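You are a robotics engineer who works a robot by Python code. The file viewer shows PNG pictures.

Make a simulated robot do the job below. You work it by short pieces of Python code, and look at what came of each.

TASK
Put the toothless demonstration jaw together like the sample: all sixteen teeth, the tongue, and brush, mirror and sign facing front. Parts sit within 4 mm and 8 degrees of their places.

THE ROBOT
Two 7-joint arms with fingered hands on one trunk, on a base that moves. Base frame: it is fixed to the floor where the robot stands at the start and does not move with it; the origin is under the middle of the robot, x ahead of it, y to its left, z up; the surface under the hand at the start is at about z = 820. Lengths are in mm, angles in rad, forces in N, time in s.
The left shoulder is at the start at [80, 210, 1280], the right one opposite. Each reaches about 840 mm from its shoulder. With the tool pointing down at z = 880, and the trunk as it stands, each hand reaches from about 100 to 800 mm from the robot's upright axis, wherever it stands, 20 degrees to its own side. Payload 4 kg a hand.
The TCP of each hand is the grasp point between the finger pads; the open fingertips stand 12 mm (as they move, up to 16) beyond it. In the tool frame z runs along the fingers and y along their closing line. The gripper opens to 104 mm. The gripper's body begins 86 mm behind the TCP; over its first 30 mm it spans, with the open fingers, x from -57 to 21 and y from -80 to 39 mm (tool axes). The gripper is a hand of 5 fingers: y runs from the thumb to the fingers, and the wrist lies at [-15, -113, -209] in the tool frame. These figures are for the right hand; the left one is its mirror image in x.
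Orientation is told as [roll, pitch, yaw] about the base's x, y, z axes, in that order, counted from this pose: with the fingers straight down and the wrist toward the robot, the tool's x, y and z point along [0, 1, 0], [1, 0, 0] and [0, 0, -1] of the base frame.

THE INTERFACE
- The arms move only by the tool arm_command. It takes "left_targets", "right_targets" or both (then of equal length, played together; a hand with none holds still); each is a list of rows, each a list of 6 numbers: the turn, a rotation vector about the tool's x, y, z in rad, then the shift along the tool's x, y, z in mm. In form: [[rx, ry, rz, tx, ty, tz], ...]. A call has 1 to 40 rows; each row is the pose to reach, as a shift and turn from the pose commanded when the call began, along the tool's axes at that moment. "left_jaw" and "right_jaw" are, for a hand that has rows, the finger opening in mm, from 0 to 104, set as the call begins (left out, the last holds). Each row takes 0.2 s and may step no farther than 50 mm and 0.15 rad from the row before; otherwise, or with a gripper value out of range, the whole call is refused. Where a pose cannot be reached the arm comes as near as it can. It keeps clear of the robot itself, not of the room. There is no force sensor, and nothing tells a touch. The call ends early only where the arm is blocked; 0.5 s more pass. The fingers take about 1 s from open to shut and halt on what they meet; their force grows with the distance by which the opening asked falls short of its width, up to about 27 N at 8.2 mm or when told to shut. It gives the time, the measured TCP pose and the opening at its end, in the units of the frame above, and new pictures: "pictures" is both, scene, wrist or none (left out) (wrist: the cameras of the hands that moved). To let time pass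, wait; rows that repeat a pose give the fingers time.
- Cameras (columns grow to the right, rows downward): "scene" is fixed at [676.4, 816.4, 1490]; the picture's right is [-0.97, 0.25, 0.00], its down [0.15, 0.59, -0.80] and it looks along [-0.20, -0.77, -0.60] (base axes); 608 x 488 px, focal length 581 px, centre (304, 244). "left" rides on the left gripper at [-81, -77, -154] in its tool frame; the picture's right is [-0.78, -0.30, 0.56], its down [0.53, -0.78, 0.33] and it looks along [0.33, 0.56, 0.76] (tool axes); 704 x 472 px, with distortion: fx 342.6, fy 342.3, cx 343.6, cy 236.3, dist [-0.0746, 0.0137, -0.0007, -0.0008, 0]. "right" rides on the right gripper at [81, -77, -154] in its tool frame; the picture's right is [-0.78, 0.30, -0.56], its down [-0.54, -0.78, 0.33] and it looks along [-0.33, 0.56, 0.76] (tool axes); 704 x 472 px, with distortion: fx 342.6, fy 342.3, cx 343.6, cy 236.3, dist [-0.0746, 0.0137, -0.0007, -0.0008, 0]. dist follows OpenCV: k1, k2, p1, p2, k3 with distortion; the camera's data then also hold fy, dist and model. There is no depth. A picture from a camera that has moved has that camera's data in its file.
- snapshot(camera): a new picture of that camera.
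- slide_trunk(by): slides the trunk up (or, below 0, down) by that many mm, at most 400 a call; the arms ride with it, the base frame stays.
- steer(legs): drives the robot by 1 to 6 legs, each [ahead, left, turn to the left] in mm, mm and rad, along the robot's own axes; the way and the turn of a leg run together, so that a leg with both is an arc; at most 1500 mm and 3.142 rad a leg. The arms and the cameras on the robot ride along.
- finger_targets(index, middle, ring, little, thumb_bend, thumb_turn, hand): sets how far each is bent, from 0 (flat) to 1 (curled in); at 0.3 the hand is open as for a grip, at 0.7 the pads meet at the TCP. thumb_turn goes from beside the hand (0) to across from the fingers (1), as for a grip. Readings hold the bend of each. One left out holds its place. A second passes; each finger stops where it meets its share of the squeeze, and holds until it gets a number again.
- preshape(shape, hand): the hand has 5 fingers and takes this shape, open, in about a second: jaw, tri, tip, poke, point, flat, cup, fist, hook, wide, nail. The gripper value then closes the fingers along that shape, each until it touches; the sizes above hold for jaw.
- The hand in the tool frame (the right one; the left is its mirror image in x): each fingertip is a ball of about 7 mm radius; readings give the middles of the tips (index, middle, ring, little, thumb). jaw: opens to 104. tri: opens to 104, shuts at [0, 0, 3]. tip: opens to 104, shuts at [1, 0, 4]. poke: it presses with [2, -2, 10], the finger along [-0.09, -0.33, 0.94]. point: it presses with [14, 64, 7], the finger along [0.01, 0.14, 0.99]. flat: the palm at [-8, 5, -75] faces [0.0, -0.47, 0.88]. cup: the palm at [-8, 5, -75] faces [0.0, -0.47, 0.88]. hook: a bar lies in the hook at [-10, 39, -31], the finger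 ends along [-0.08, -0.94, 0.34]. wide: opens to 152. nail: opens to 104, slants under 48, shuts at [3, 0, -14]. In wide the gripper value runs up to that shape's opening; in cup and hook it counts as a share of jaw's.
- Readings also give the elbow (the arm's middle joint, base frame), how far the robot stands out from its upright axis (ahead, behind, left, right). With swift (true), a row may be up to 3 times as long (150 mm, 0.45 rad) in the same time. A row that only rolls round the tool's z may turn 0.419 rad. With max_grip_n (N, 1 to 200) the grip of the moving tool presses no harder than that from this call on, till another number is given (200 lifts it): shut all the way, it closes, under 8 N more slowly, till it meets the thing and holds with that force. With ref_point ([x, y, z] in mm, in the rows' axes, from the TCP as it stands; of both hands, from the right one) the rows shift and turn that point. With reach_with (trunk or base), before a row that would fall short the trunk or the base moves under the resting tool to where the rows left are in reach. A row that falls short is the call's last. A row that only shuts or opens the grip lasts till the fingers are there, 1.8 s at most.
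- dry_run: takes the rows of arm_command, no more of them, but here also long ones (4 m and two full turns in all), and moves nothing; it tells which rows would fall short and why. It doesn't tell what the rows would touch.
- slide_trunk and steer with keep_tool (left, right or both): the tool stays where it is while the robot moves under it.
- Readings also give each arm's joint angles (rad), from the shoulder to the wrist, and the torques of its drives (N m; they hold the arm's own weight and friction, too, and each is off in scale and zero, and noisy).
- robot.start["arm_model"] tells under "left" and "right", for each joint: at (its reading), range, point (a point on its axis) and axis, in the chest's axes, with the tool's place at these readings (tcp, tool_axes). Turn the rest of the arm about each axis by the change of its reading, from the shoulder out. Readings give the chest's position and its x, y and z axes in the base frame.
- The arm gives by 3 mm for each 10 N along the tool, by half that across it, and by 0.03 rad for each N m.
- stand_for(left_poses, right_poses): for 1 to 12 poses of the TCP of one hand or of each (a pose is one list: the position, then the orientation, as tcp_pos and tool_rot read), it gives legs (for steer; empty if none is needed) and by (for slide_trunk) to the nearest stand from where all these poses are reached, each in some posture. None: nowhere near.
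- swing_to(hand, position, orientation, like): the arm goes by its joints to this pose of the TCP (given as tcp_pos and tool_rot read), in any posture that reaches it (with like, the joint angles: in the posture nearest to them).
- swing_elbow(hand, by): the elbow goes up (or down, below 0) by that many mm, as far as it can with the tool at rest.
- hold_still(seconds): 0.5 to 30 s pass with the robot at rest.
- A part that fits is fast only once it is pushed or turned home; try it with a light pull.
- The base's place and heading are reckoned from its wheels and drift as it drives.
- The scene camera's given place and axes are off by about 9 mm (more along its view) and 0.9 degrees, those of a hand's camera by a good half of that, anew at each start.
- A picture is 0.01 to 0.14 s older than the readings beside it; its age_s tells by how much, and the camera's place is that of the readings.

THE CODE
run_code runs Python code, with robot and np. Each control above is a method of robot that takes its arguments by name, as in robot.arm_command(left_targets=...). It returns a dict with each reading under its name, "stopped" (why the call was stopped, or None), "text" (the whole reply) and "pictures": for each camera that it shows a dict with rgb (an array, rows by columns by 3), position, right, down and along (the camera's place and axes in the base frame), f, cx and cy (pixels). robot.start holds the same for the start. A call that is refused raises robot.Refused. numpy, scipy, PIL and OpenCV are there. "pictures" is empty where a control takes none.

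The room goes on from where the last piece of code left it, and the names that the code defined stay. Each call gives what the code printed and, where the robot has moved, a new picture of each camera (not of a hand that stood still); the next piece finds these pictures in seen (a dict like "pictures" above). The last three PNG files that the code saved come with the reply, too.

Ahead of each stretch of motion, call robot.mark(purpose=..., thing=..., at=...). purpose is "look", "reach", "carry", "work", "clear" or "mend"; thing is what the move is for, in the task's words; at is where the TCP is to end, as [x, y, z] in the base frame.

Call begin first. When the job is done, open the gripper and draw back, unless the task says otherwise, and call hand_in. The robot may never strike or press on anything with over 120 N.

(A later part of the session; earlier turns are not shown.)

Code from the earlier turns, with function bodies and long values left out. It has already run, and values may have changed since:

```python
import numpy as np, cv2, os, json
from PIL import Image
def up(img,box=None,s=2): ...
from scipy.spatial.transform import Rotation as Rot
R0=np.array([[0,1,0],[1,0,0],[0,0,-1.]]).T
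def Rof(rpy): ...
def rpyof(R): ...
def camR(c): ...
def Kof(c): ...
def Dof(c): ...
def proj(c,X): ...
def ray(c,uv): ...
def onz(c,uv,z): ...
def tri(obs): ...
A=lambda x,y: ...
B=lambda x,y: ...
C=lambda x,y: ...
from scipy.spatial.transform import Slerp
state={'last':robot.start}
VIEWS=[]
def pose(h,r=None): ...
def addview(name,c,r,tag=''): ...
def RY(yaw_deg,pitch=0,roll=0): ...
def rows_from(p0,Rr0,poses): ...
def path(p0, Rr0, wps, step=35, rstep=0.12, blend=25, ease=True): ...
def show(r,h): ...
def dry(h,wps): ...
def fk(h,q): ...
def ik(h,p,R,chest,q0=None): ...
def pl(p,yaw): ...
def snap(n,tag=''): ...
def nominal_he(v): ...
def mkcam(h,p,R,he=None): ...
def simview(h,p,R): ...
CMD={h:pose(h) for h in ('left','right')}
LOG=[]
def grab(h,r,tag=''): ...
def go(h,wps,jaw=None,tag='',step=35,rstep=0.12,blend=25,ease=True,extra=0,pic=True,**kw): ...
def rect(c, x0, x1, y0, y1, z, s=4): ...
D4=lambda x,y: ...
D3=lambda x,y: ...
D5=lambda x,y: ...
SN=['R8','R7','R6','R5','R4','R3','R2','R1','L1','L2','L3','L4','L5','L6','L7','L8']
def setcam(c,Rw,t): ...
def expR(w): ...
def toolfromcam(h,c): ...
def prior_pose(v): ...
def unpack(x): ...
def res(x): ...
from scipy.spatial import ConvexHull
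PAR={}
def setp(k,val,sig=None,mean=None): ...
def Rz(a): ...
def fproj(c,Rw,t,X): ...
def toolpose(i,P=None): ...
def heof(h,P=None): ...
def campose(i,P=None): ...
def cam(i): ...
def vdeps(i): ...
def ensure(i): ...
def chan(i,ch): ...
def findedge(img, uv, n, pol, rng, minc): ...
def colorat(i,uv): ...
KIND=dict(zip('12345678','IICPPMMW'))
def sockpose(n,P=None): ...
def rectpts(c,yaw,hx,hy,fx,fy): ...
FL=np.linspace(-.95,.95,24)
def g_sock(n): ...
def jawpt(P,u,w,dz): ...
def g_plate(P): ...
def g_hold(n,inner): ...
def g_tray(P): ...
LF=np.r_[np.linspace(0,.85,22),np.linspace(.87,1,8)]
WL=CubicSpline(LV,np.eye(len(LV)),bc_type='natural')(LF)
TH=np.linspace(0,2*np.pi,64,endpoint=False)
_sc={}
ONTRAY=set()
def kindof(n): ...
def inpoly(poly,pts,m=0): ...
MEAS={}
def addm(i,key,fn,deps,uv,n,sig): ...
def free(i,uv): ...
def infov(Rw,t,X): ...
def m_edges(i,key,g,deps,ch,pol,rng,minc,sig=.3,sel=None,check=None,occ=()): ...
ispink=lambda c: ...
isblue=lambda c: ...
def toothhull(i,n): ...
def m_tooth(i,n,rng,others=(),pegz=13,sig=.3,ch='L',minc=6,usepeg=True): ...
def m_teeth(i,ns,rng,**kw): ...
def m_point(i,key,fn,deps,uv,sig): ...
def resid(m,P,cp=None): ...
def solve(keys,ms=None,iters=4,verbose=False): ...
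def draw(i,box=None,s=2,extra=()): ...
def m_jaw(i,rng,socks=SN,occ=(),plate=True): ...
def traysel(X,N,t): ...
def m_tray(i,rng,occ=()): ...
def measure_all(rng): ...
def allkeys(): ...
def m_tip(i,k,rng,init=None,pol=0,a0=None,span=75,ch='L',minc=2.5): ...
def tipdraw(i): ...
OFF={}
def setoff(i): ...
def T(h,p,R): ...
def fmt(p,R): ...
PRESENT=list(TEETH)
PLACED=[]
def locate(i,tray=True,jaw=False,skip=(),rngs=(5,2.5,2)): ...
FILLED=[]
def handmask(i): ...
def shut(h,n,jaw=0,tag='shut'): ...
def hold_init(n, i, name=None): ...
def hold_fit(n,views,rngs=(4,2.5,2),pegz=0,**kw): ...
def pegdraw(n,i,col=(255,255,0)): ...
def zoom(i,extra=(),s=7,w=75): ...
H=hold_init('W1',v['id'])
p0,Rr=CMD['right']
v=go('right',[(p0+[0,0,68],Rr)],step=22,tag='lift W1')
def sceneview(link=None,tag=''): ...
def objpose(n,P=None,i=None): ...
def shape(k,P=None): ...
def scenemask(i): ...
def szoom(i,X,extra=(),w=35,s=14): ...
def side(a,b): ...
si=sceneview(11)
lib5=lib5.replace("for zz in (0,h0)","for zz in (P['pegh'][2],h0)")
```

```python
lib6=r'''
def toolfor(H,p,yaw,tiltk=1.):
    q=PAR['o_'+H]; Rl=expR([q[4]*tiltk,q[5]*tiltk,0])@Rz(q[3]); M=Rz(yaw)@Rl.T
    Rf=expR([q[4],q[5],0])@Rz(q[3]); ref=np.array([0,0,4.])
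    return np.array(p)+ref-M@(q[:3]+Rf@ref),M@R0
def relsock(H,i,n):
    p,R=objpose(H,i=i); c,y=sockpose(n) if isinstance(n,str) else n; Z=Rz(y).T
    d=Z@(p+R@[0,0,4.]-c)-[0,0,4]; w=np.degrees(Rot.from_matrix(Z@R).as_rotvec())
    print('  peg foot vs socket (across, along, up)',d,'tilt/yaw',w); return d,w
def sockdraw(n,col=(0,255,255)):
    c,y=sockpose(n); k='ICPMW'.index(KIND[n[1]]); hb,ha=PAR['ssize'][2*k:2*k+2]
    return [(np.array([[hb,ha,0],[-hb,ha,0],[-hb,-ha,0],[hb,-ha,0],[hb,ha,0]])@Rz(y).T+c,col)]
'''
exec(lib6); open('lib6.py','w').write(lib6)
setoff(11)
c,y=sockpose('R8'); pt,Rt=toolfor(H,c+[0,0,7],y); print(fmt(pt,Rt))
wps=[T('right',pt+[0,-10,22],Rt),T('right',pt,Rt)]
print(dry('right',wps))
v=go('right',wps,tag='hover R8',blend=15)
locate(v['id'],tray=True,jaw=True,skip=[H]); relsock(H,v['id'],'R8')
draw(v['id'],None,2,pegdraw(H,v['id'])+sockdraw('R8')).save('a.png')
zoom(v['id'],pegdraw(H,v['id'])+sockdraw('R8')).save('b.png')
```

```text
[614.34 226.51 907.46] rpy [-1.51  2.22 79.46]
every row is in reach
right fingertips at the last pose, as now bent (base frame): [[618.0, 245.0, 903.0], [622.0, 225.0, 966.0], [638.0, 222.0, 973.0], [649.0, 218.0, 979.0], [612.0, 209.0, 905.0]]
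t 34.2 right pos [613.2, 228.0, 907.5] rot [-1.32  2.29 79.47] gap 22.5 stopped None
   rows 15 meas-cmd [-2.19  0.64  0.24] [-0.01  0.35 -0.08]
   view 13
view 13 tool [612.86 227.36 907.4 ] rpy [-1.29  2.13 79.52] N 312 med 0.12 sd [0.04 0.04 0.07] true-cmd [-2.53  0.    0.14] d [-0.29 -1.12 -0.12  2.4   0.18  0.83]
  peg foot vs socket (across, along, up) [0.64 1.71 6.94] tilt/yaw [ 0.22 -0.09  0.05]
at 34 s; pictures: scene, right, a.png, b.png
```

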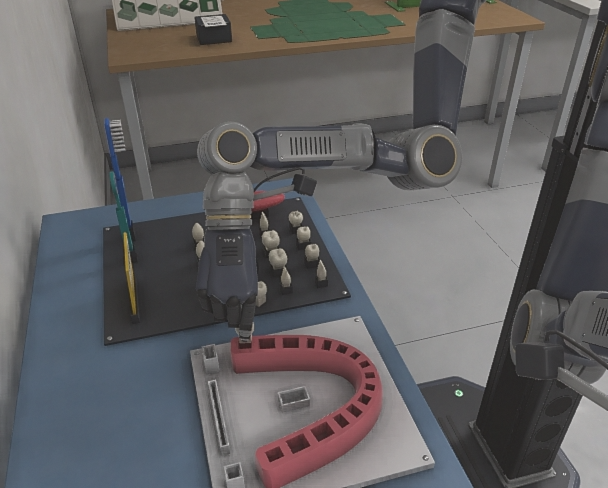

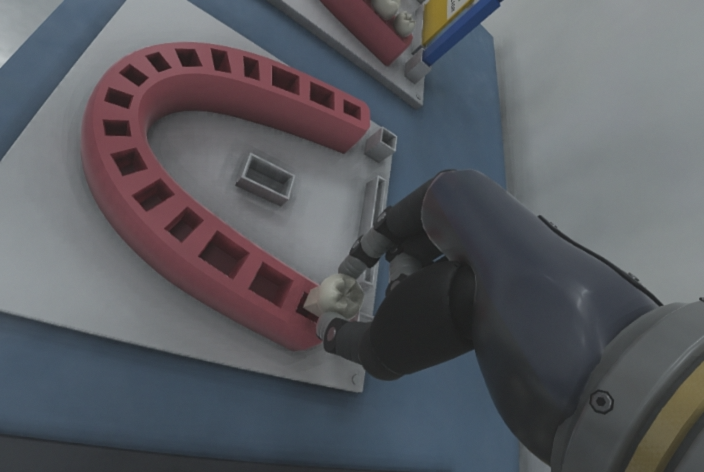

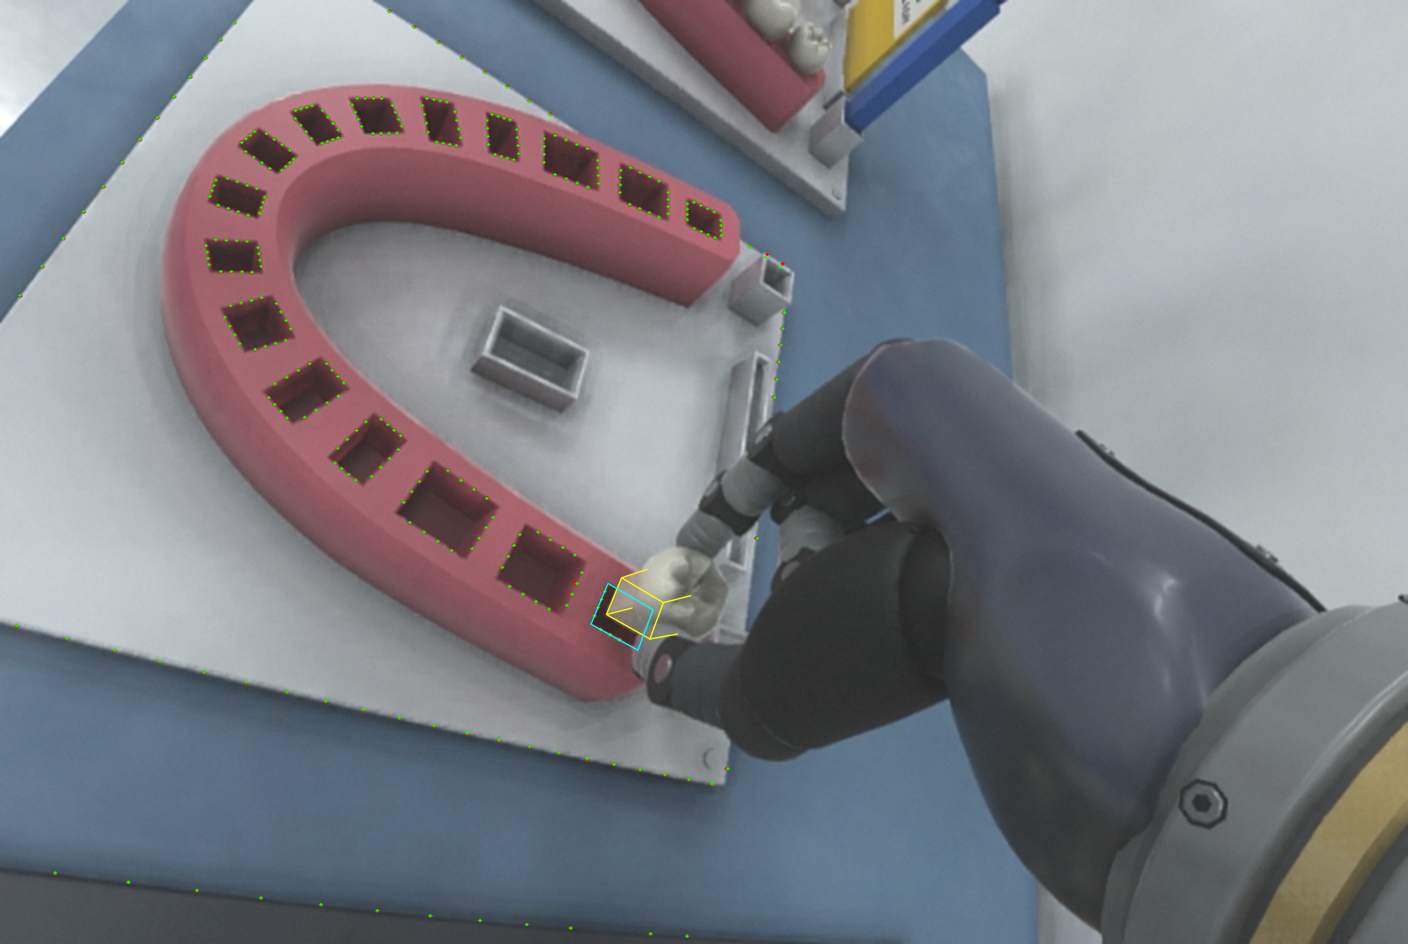

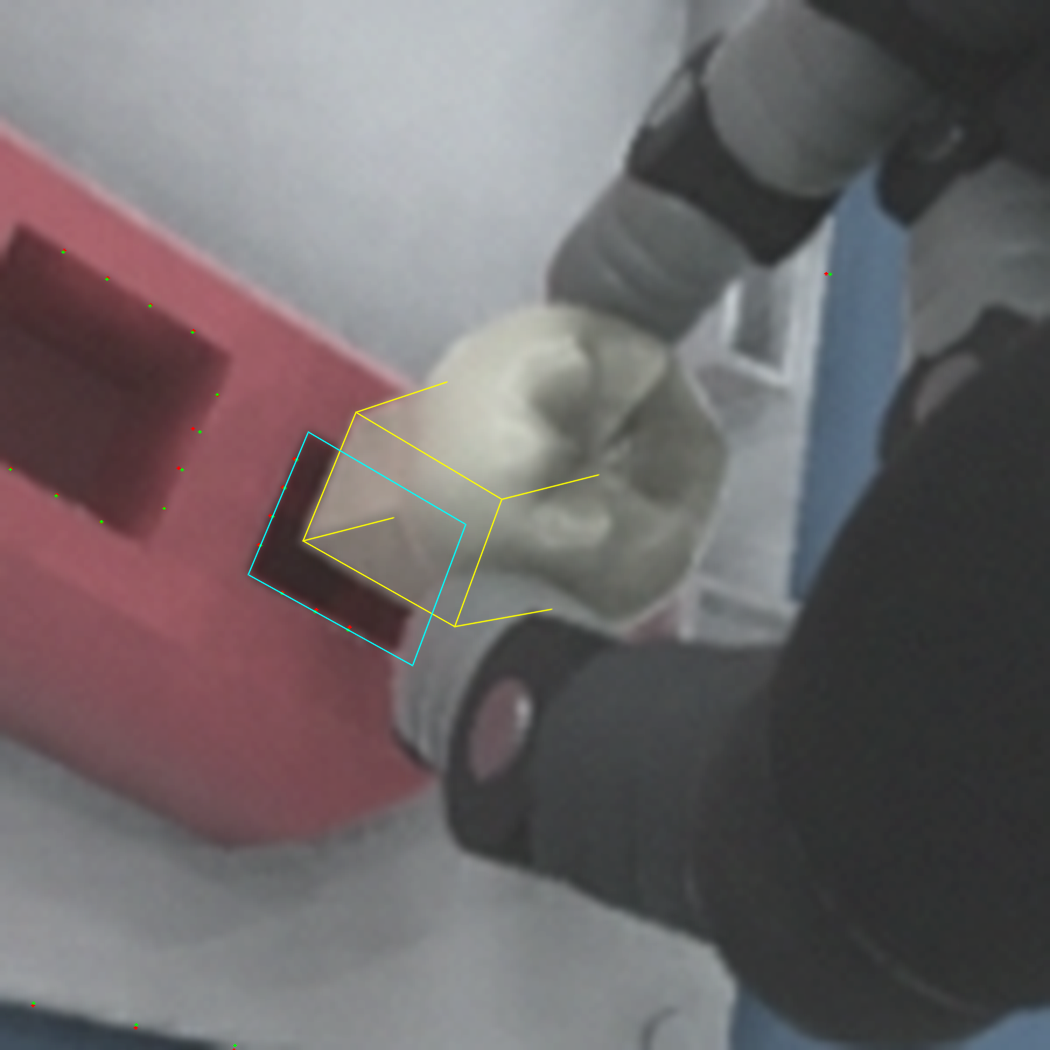

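```python
ex=[]
for n in ('R6','R7','R5'):
    for d,col in ((16,(255,255,0)),(20,(0,255,255))):
        ex.append((sockdraw(n)[0][0]-[0,0,d],col))
im=draw(13,(155,195,305,315),8,ex); im.save('a.png')
# sample jaw: pose from its plate in views 6 and 13
Xs=[onz(cam(6),uv,PAR['jaw'][2]+PAR['jplate'][1]+.5)[0] for uv in [(371,302),(666,401),(435.5,106)]]; print(Xs)
ths=np.arctan2(*(Xs[0]-Xs[1])[[0,1]]*[-1,1]); cs=(Xs[1]+Xs[2])/2; print(cs,np.degrees(ths))
setp('samp',[cs[0],cs[1],ths],[5,5,.05])
def g_splate(P):
    q=P['jplate']; return rectpts(np.r_[P['samp'][:2],P['jaw'][2]+q[1]],P['samp'][2],q[2],q[3],FL,FL)
for rng in (3,2):
    for i in (5,6,13,4,2): m_edges(i,'splate',g_splate,['samp','jaw','jplate'],'R',-1,rng,5,check=lambda a,b:~ispink(a)&~ispink(b)&~isblue(a))
    solve(['samp','v6'],iters=2)
print(PAR['samp'],PAR['v6'])
def sampsock(n):
    k=int(n[1])-1; u,w,ph=PAR['sock'][3*k:3*k+3]; sg=1 if n[0]=='L' else -1; j=PAR['samp']
    return Rz(j[2])@np.array([u,sg*w,0])+[j[0],j[1],PAR['jaw'][2]],j[2]-sg*ph
SAMP=[]
for n in SN:
    c,y=sampsock(n); nm=KIND[n[1]]+'s'+n; SAMP.append(nm); setp('o_'+nm,[c[0],c[1],c[2]-19,y,0,0],[.2,.2,5,.005,1e-6,1e-6])
for rng in (4,2):
    m_teeth(6,SAMP,rng,usepeg=False,ch='G',minc=4); solve(['o_'+n for n in SAMP],iters=2)
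print([(n,round(PAR['o_'+n][2]-PAR['jaw'][2],1)) for n in SAMP])
draw(6,(400,90,704,340),4).save('b.png')
for n in SAMP: MEAS.pop((6,n),None)
```

```text
[array([458.85, 789.7 , 831.29]), array([463.69, 538.49, 831.29]), array([710.5 , 795.75, 831.29])]
[587.1  667.12 831.29] 1.1047941880483987
[588.03 667.98   0.02] [-0.03  0.4   0.62 -0.08 -1.52  0.42]
[('WsR8', np.float64(-21.7)), ('MsR7', np.float64(-21.5)), ('MsR6', np.float64(-21.5)), ('PsR5', np.float64(-21.8)), ('PsR4', np.float64(-21.7)), ('CsR3', np.float64(-21.3)), ('IsR2', np.float64(-21.4)), ('IsR1', np.float64(-21.5)), ('IsL1', np.float64(-22.1)), ('IsL2', np.float64(-21.2)), ('CsL3', np.float64(-21.0)), ('PsL4', np.float64(-21.1)), ('PsL5', np.float64(-21.7)), ('MsL6', np.float64(-22.4)), ('MsL7', np.float64(-17.4)), ('WsL8', np.float64(-20.7))]
at 34 s; pictures: a.png, b.png
```

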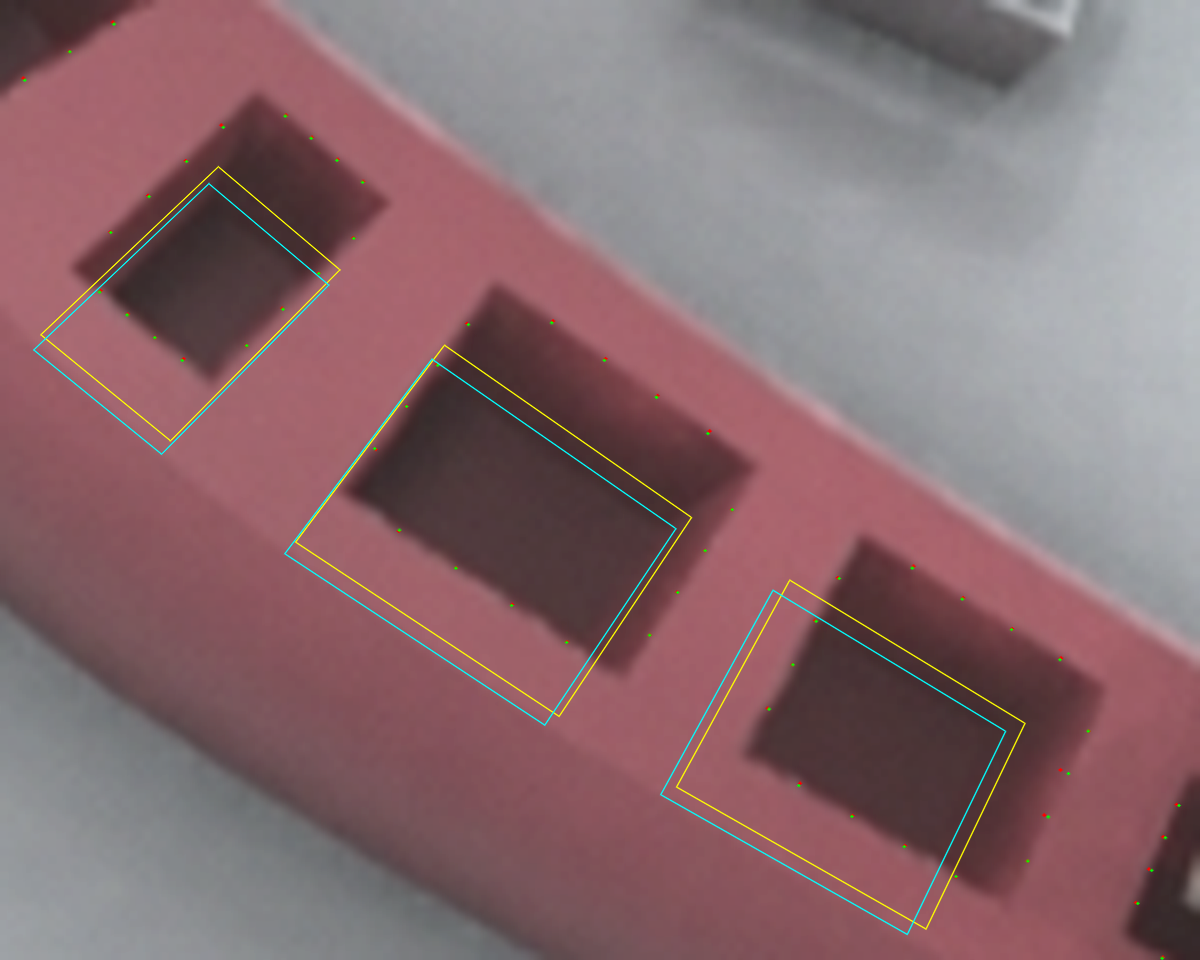

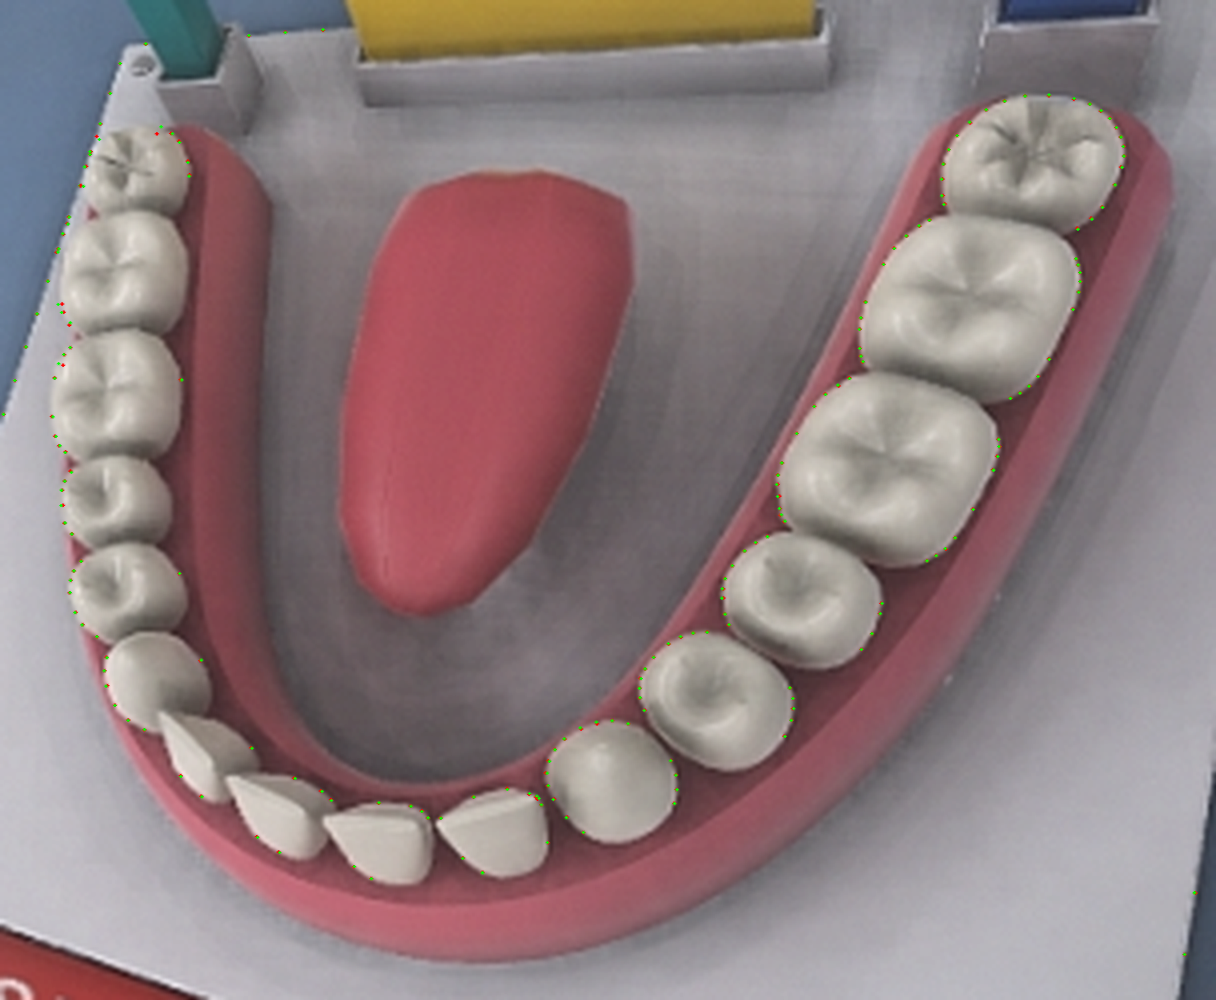

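```python
setoff(13)
robot.mark(purpose="work",thing="wisdom tooth (press home)",at=[614,226,877])
c,y=sockpose('R8')
wps=[T('right',*toolfor(H,c+[0,0,dz],y)) for dz in (3,-24)]
v=go('right',wps,step=6,blend=2,tag='seated R8')
locate(v['id'],tray=True,jaw=True,skip=[H]); relsock(H,v['id'],'R8')
print(v['tips'][[0,4]],state['last']['right_joint torques'])
zoom(v['id'],pegdraw(H,v['id'])+sockdraw('R8')).save('b.png')
```

```text
t 36.3 right pos [615.4, 226.4, 877.7] rot [-1.83  2.23 79.41] gap 23.6 stopped None
   rows 8 meas-cmd [-1.47 -0.11  1.38] [ 0.08  0.03 -0.06]
   view 14
view 14 tool [614.85 226.11 877.25] rpy [-1.75  2.05 79.45] N 282 med 0.13 sd [0.03 0.03 0.07] true-cmd [-2.02 -0.39  0.92] d [-1.08 -0.28 -0.83  3.47 -0.33 -0.09]
  peg foot vs socket (across, along, up) [ -0.21  -0.7  -23.21] tilt/yaw [-0.24 -0.17 -0.  ]
[[  1.1  18.8   3.2]
 [ -0.1 -19.2   2.5]] [-0.34, 10.58, -1.09, 4.57, 0.2, 0.25, 0.13]
at 36 s; pictures: scene, right, b.png
```

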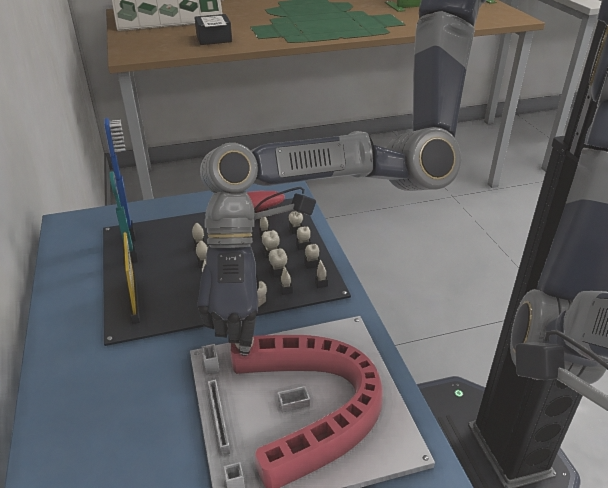

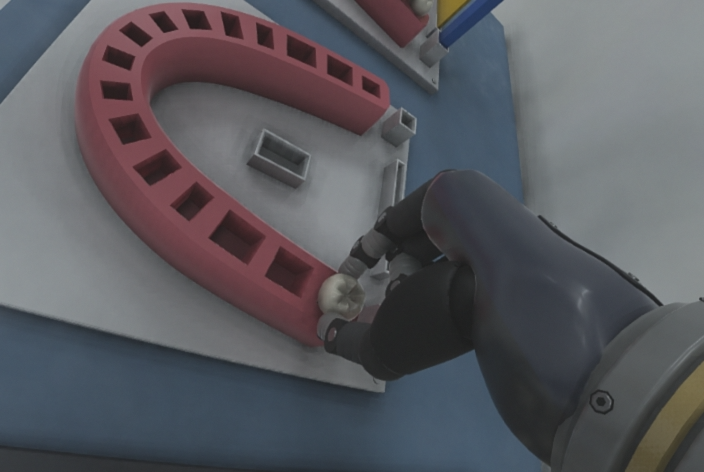

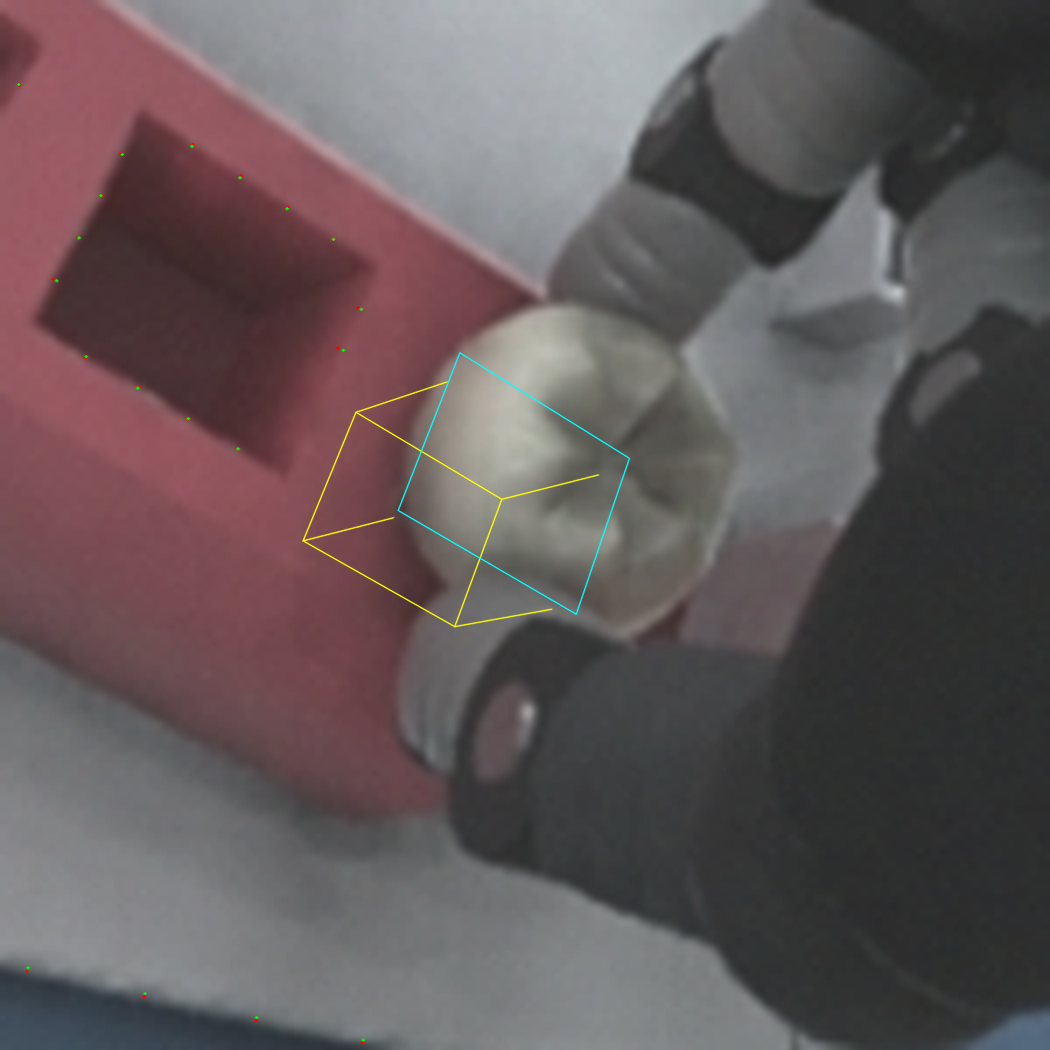

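```python
def seatfit(n,sock,views,H=None,rngs=(3,2),ch='G',quiet=False):
    c,y=sockpose(sock); nm=n
    setp('o_'+nm,[c[0],c[1],c[2]-21.8,y,0,0],[.4,.4,5,.03,.02,.02])
    for rng in rngs:
        for i in views:
            oth=[h for h in (toothhull(i,m) for m in PLACED if m!=nm) if h is not None]
            m_tooth(i,nm,rng,oth,usepeg=False,ch=ch,minc=4)
        sd,med,N=solve(['o_'+nm],[MEAS[(i,nm)] for i in views if (i,nm) in MEAS],iters=2)
    q=PAR['o_'+nm]; Z=Rz(y).T
    if not quiet: print('  ',nm,'in',sock,'foot',Z@(q[:3]-c),'yaw %.1f'%np.degrees(q[3]-y),'tilt',np.degrees(Z[:2,:2]@q[4:]),'sdz %.2f'%sd['o_'+nm][2],'N',N,'med %.2f'%med)
seatfit('WR8','R8',[14])
v=go('right',[T('right',*toolfor(H,c+[0,0,-28],y))],step=6,tag='press R8')
locate(v['id'],tray=True,jaw=True,skip=[H]); relsock(H,v['id'],'R8'); seatfit('WR8','R8',[v['id']]); print(v['tips'][[0,4]],state['last']['right_joint torques'])
i1=v['id']
v=go('right',[T('right',*toolfor(H,c+[0,0,-19],y))],step=6,tag='pull R8')
locate(v['id'],tray=True,jaw=True,skip=[H]); relsock(H,v['id'],'R8'); seatfit('WR8','R8',[v['id']]); print(v['tips'][[0,4]],state['last']['right_joint torques'])
side(zoom(i1,sockdraw('R8'),5),zoom(v['id'],sockdraw('R8'),5)).save('b.png')
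```

```text
WR8 in R8 foot [  0.06  -0.1  -21.5 ] yaw -0.1 tilt [0.46 0.2 ] sdz 0.62 N 11 med 0.20
t 38.8 right pos [614.0, 227.0, 877.4] rot [-1.89  2.12 79.47] gap 22.9 stopped None
   rows 1 meas-cmd [-2.87  0.49  5.08] [ 0.18 -0.05 -0.  ]
   view 15
view 15 tool [614.56 226.06 876.46] rpy [-1.85  1.87 79.46] N 283 med 0.14 sd [0.03 0.03 0.07] true-cmd [-2.31 -0.45  4.14] d [-0.3  -0.18 -1.11  3.73  0.27  0.7 ]
  peg foot vs socket (across, along, up) [ -0.22  -0.48 -23.99] tilt/yaw [-0.34 -0.35  0.02]
   WR8 in R8 foot [  0.01  -0.04 -21.24] yaw -0.1 tilt [ 0.26 -0.07] sdz 0.66 N 7 med 0.14
[[  0.7  17.    3.3]
 [  0.4 -17.4   1.6]] [0.6, 8.47, -0.61, 3.25, -0.34, 0.39, 0.0]
t 41.8 right pos [614.1, 225.6, 882.0] rot [-1.89  2.23 79.53] gap 22.5 stopped None
   rows 4 meas-cmd [-2.77 -0.91  0.68] [ 0.07 -0.03  0.05]
   view 16
view 16 tool [614.26 225.28 881.15] rpy [-1.71  2.07 79.5 ] N 284 med 0.12 sd [0.03 0.03 0.07] true-cmd [-2.61 -1.23 -0.17] d [-0.39 -0.5  -0.82  2.6   1.53  0.31]
  peg foot vs socket (across, along, up) [ -1.15  -0.24 -19.31] tilt/yaw [-0.2  -0.14  0.04]
   WR8 in R8 foot [ -0.12  -0.25 -24.24] yaw -0.3 tilt [ 0.96 -0.44] sdz 1.10 N 5 med 0.66
[[  0.2  18.    4.1]
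 [  0.4 -17.4   1.6]] [0.37, 11.73, -1.45, 5.67, 0.25, 0.15, 0.14]
at 42 s; pictures: scene, right, b.png
```

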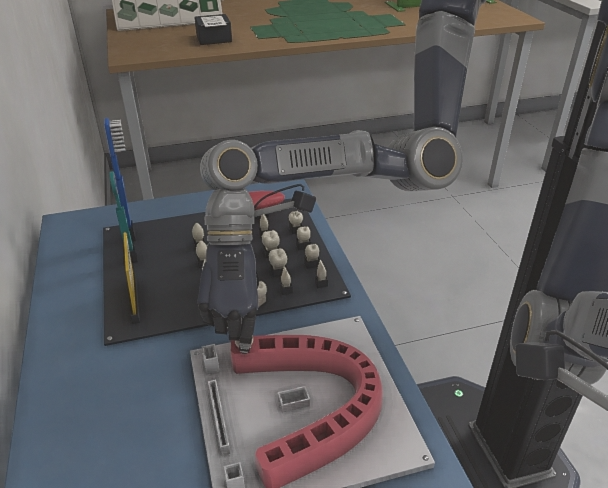

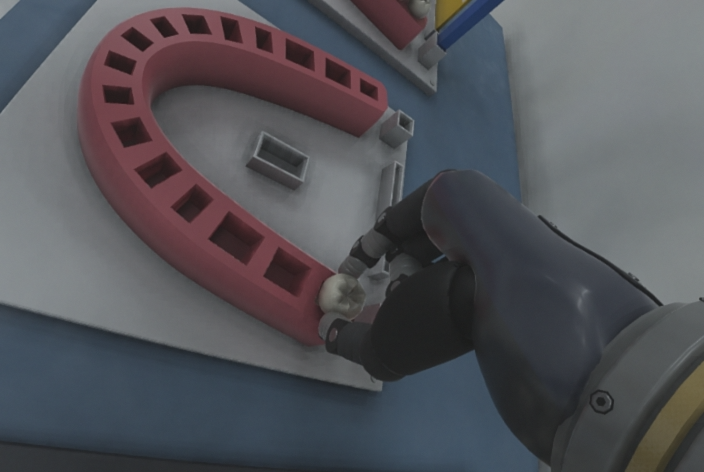

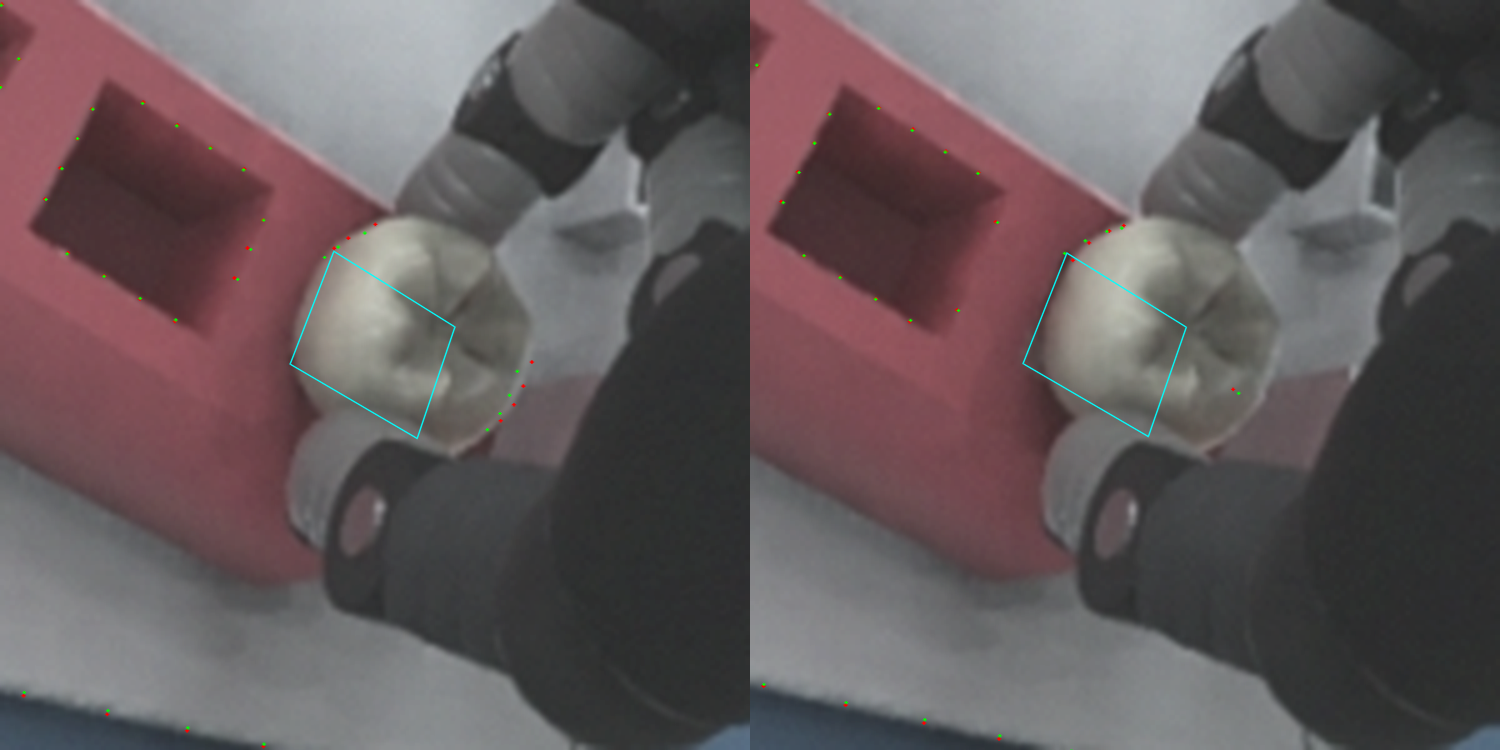

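```python
lib7=r'''
GRIPZ=dict(W=31.5,M=32,P=33,C=31.5,I=30)
OPEN=dict(W=38,M=42,P=36,C=33,I=28)
def grasp_pose(n):
    p,R=objpose(n); k=kindof(n); yaw=PAR['o_'+n][3] if n=='Pl' else PAR['tray'][3]
    return p+[0,0,GRIPZ[k]+3.3]+Rz(yaw)@[-.3,0,0],Rz(yaw)@R0
def setoff(i,z=None):
    v=VIEWS[i]; p,R=toolpose(i); d=p-v['cmd'][0]
    if z is not None: d[2]=z
    OFF[v['cam']]=(d,R@v['cmd'][1].T)
def go2(h,poses,jaw=None,tag='',pic=True,**kw):
    p0,Rr=CMD[h]; a={h+'_targets':rows_from(p0,Rr,poses)}
    if jaw is not None: a[h+'_jaw']=jaw
    r=robot.arm_command(**a,**kw); state['last']=r; CMD[h]=poses[-1]
    p,R=pose(h,r); show(r,h); print('   rows',len(poses),'meas-cmd',p-CMD[h][0],np.degrees(Rot.from_matrix(R@CMD[h][1].T).as_rotvec()))
    LOG.append((h,CMD[h],r))
    if r['stopped']: print(r['text']); raise RuntimeError('stopped')
    if pic:
        v=grab(h,r,tag); v['cmd']=CMD[h]; return v
NAME=dict(W='wisdom tooth',M='molar',P='premolar',C='canine',I='incisor')
TRAYOFF={}
def release(h,k,up=48):
    p0,Rr=CMD[h]; robot.mark(purpose='clear',thing=NAME.get(k,k),at=[float(x) for x in p0+[0,0,up]])
    return go2(h,[(p0,Rr)]*2+path(p0,Rr,[(p0+[0,0,up],Rr)],step=20),jaw=OPEN[k],tag='released')
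def approach(h,n,via=()):
    p,R=grasp_pose(n); k=kindof(n); robot.mark(purpose='reach',thing=NAME[k],at=[float(x) for x in p])
    if h in TRAYOFF: OFF[h]=TRAYOFF[h]
    top=PAR['tray'][2]+PAR['sh_'+k][0]; pre=np.r_[p[:2],top+20]; hi=np.r_[p[:2],920]
    p0,Rr=CMD[h]; d=p0[:2]-p[:2]; hi[:2]+=d/np.linalg.norm(d)*12
    v=go2(h,path(p0,Rr,list(via)+[T(h,hi,R),T(h,pre,R)],blend=15),jaw=OPEN[k],tag='pre '+n)
    locate(v['id']); setoff(v['id'],0); TRAYOFF[h]=OFF[h]; return v
def pick(h,n,sock,force=12,lift=66):
    k=kindof(n); p,R=grasp_pose(n); p0,Rr=CMD[h]
    go2(h,path(p0,Rr,[T(h,p,R)],step=13),pic=False)
    v=shut(h,force); locate(v['id'],skip=[n]); i0=v['id']
    H=hold_init(n,i0); print('   before',PAR['o_'+H][:3]); PRESENT.remove(n)
    c,y=sockpose(sock); robot.mark(purpose='carry',thing=NAME[k],at=[float(x) for x in c+[0,0,GRIPZ[k]-19]])
    p0,Rr=CMD[h]; v=go2(h,path(p0,Rr,[(p0+[0,0,lift],Rr)],step=22),tag='lift '+n)
    locate(v['id'],skip=[H]); setoff(v['id'],0); hold_fit(H,[v['id']],minc=3); print('   tips',v['tips'][0],v['tips'][4],'gap',v['gap'])
    state['H']=H; state['liftview']=v['id']
    return v
JAWOFF={}
def hover(h,H,sock,dz=7,zc=None):
    c,y=sockpose(sock); pt,Rt=toolfor(H,c+[0,0,dz],y)
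    if h in JAWOFF: OFF[h]=JAWOFF[h]
    p0,Rr=CMD[h]; ztop=max([PAR['jaw'][2]-21.5+PAR['sh_'+kindof(m)][0] for m in PLACED]+[PAR['jaw'][2]+12])
    hi=pt.copy(); hi[2]+=(zc or ztop+10)-(c[2]+dz)
    d=p0[:2]-pt[:2]; L=np.linalg.norm(d); mid=np.r_[p0[:2]-d*min(.5,70/L),max(hi[2]+2,p0[2])]
    Rm=Slerp([0,1],Rot.from_matrix([Rr,Rt]))(min(.5,70/L)).as_matrix()
    a=path(p0,Rr,[(mid,Rm),T(h,hi,Rt)],blend=15); b=path(*a[-1],[T(h,pt,Rt)],step=12)
    v=go2(h,a+b,tag='hover '+sock)
    locate(v['id'],tray=True,jaw=True,skip=[H]); setoff(v['id'],0); JAWOFF[h]=OFF[h]; relsock(H,v['id'],sock); return v
def insert(h,H,sock,depth=-23.3,lat=(0,0)):
    c,y=sockpose(sock); k=kindof(H); c=c+Rz(y)@np.r_[lat,0]
    wps=[T(h,*toolfor(H,c+[0,0,dz],y)) for dz in (3,depth)]
    robot.mark(purpose='work',thing=NAME[k]+' (press home)',at=[float(x) for x in wps[-1][0]])
    p0,Rr=CMD[h]; v=go2(h,path(p0,Rr,wps,step=6,blend=2),tag='seated '+sock)
    locate(v['id'],tray=True,jaw=True,skip=[H]); d,w=relsock(H,v['id'],sock); print('   tips',v['tips'][0],v['tips'][4],'gap',v['gap'])
    return v,d
def placed(k,sock):
    c,y=sockpose(sock); nm=k+sock; setp('o_'+nm,[c[0],c[1],c[2]-21.5,y,0,0],[.4,.4,5,.03,.02,.02]); PLACED.append(nm); FILLED.append(sock)
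def hulldraw(i,n,col=(255,0,255)):
    V,G=shape(kindof(n)); p,R=objpose(n,i=i); W=V@R.T+p; Rw,t=campose(i); hv=ConvexHull(fproj(VIEWS[i]['c'],Rw,t,W)).vertices
    return [(W[np.r_[hv,hv[0]]],col)]
'''
exec(lib7); open('lib7.py','w').write(lib7)
for i in (14,15,16): MEAS.pop((i,'WR8'),None)
JAWOFF['right']=(np.array([-2.3,-.2,0]),OFF['right'][1])
v=go('right',[T('right',*toolfor(H,c+[0,0,-23.8],y))],step=6,pic=False)
v=release('right','W'); placed('W','R8'); locate(v['id'],jaw=True); i1=v['id']
setoff(11,0); TRAYOFF['right']=OFF['right']
v=approach('right','M2')
side(zoom(i1,sockdraw('R8')+hulldraw(i1,'WR8'),5),zoom(v['id'],tipdraw(v['id']),5)).save('b.png')
```

```text
t 44.5 right pos [614.4, 225.6, 877.5] rot [-1.89  2.29 79.53] gap 22.1 stopped None
   rows 1 meas-cmd [-2.47 -0.91  0.98] [ 0.01 -0.02  0.05]
t 47.1 right pos [615.5, 226.2, 925.9] rot [-1.89  2.29 79.53] gap 37.9 stopped None
   rows 7 meas-cmd [-1.37 -0.31  1.38] [ 0.01 -0.02  0.05]
view 17 tool [614.49 225.14 925.6 ] rpy [-1.82  2.18 79.46] N 320 med 0.13 sd [0.04 0.04 0.07] true-cmd [-2.37 -1.36  1.07] d [-0.56 -0.47 -0.55  2.65  0.11  0.17]
t 50.6 right pos [586.9, -24.9, 886.3] rot [-0.06 -0.06  1.38] gap 40.8 stopped None
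   rows 15 meas-cmd [-0.91 -0.64 -0.66] [-0.03  0.09  0.05]
view 18 tool [585.93 -24.24 886.2 ] rpy [-0.04 -0.    1.4 ] N 312 med 0.13 sd [0.02 0.02 0.04] true-cmd [-1.88  0.02 -0.76] d [-1.5  -0.06  0.27  0.7   1.2   0.9 ]
at 51 s; pictures: scene, right, b.png
```

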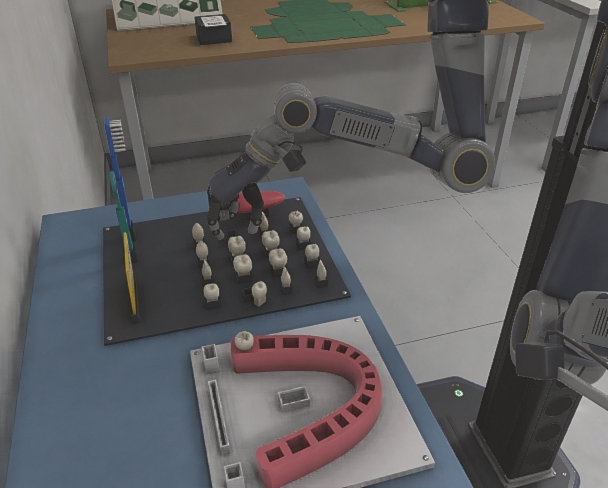

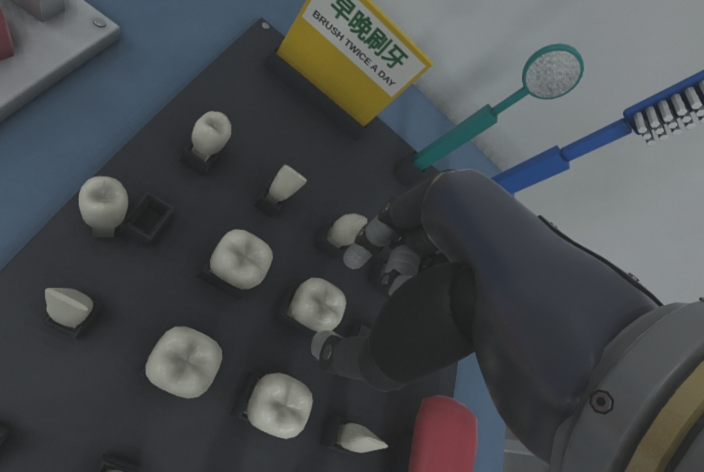

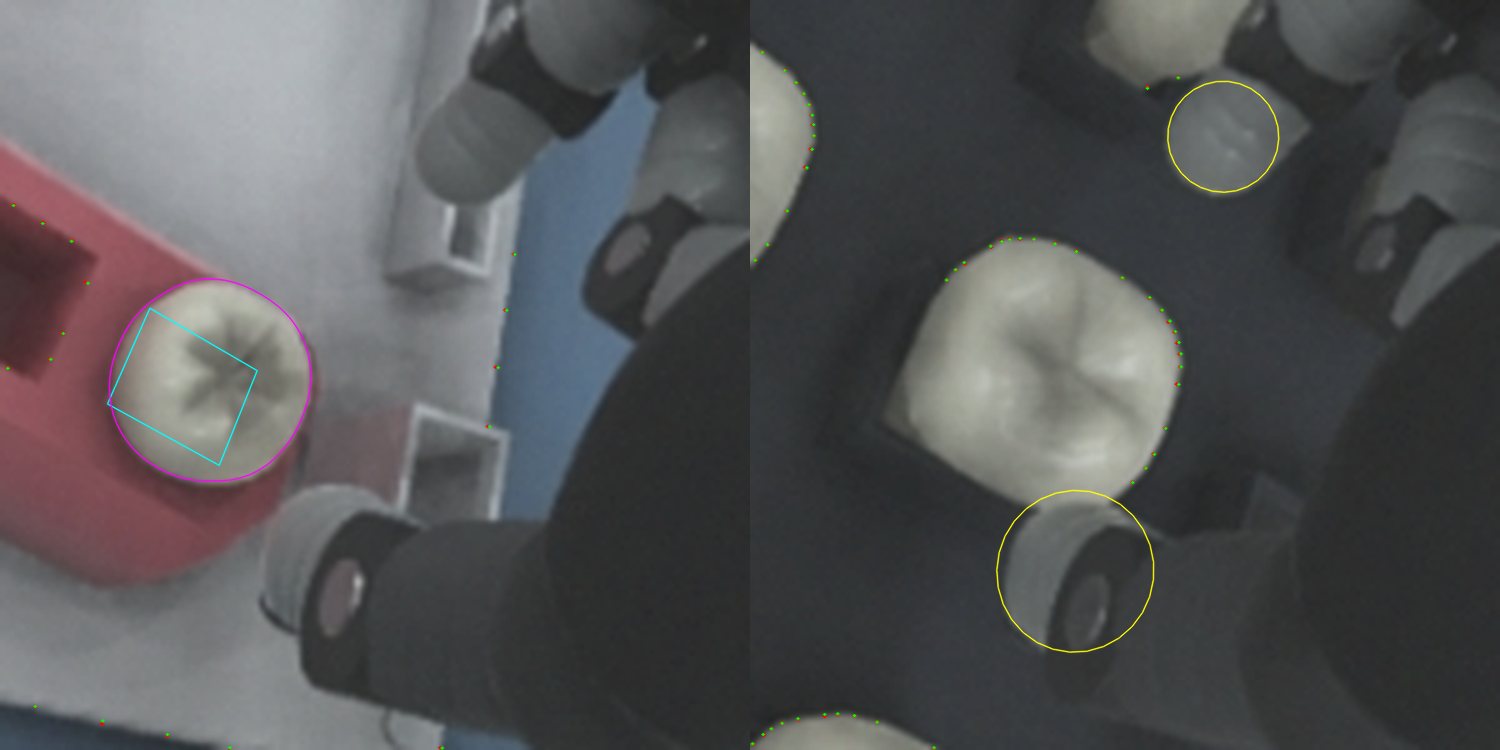

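```python
v=pick('right','M2','R7'); H=state['H']
zoom(v['id'],pegdraw(H,v['id'])).save('a.png')
```

```text
t 54.1 right pos [589.0, -25.7, 858.6] rot [-0.06 -0.06  1.38] gap 40.8 stopped None
   rows 5 meas-cmd [ 0.37 -0.57 -1.  ] [-0.07  0.09  0.2 ]
t 55.6 right pos [588.8, -25.7, 858.2] rot [-0.06 -0.06  1.38] gap 23.0 stopped None
   tips [0.2, 18.2, 4.1] [-0.2, -19.6, 3.2]
   view 19
view 19 tool [587.71 -25.75 859.86] rpy [-0.07  0.02  1.39] N 301 med 0.14 sd [0.02 0.01 0.04] true-cmd [-0.92 -0.62  0.25] d [-1.3  -0.25  0.61 -0.34  2.25 -0.05]
   before [ -0.63   0.71 -35.55]
t 57.1 right pos [587.1, -26.4, 925.6] rot [-0.06  0.    1.38] gap 22.9 stopped None
   rows 5 meas-cmd [-1.53 -1.27 -0.  ] [-0.07  0.14  0.2 ]
view 20 tool [587.06 -25.81 925.94] rpy [-0.09 -0.01  1.39] N 273 med 0.11 sd [0.04 0.05 0.06] true-cmd [-1.57 -0.68  0.33] d [-0.26  0.16  0.38 -0.49  0.43  0.33]
@M2 foot [ -0.49   0.98 -35.56] yaw,tiltx,tilty [-0.3   0.11  0.54] sd [0.15 0.15 0.43] [0.51 0.35 0.5 ] N 38 med 0.09
   tips [ 0.2 18.2  4.1] [ -0.2 -19.6   3.2] gap 22.9
at 57 s; pictures: scene, right, a.png
```

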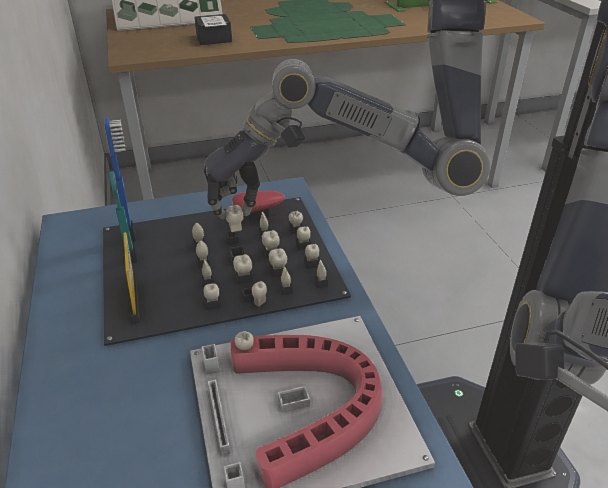

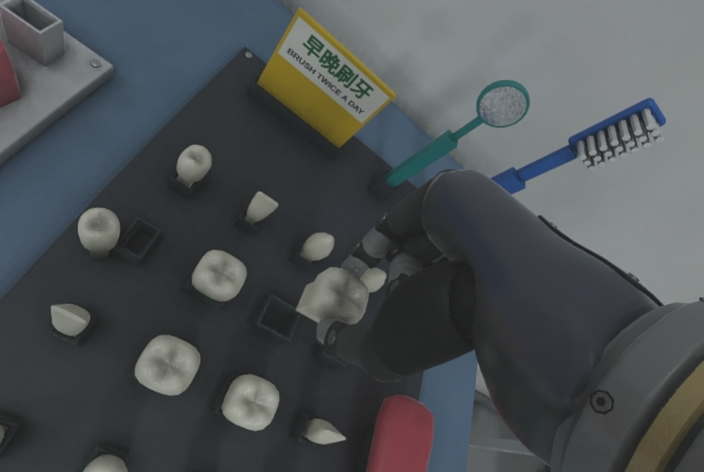

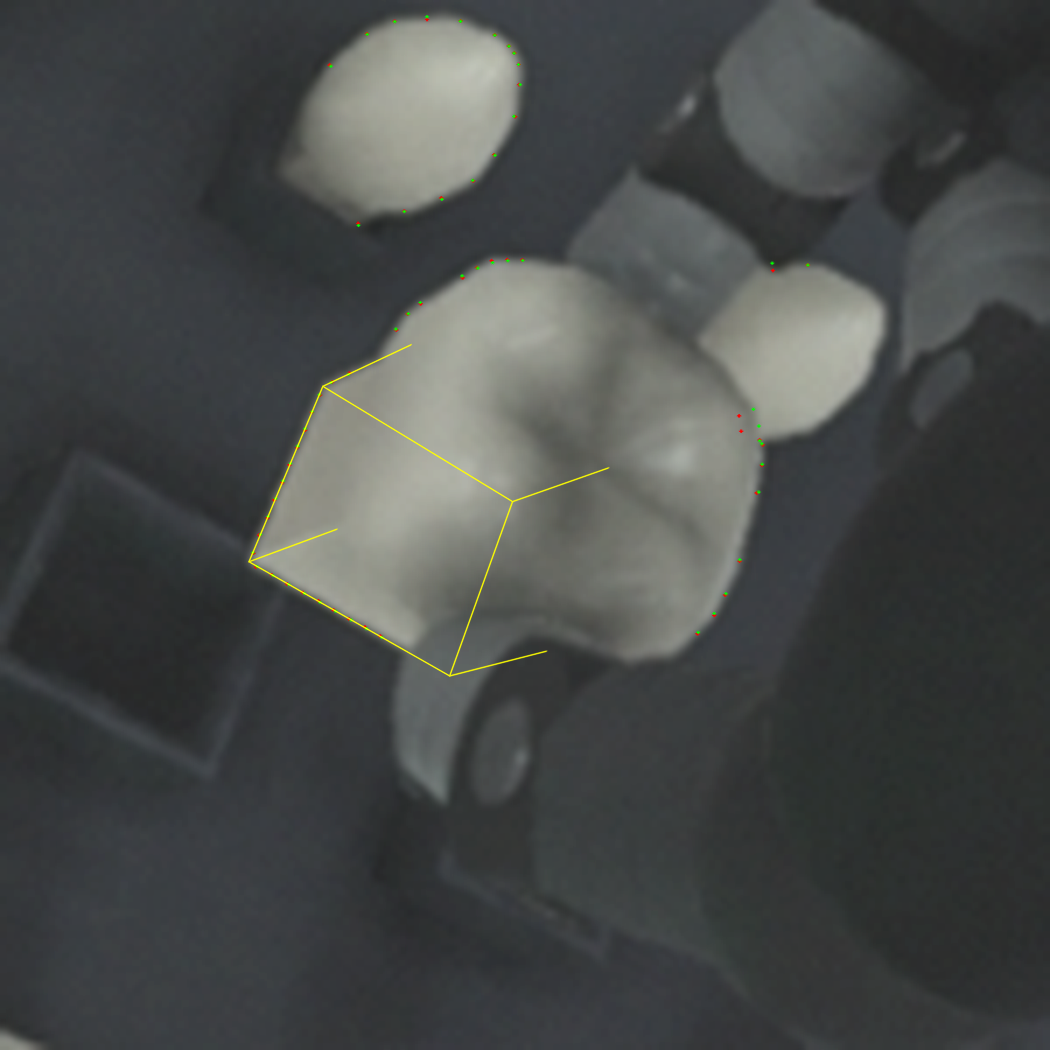

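```python
v=hover('right',H,'R7')
zoom(v['id'],pegdraw(H,v['id'])+sockdraw('R7')+hulldraw(v['id'],H)).save('a.png')
```

```text
t 63.1 right pos [586.0, 233.1, 907.1] rot [-0.06 -0.52 79.47] gap 22.9 stopped None
   rows 18 meas-cmd [-1.66  1.04 -1.04] [ 0.14  0.4  -0.1 ]
view 21 tool [585.89 232.25 908.19] rpy [-0.04 -0.62 79.46] N 297 med 0.12 sd [0.04 0.04 0.08] true-cmd [-1.77  0.19  0.05] d [-0.37 -0.73  0.15  2.01 -0.58 -0.42]
  peg foot vs socket (across, along, up) [ 0.53 -0.41  7.05] tilt/yaw [ 0.07 -0.09 -0.07]
at 63 s; pictures: scene, right, a.png
```

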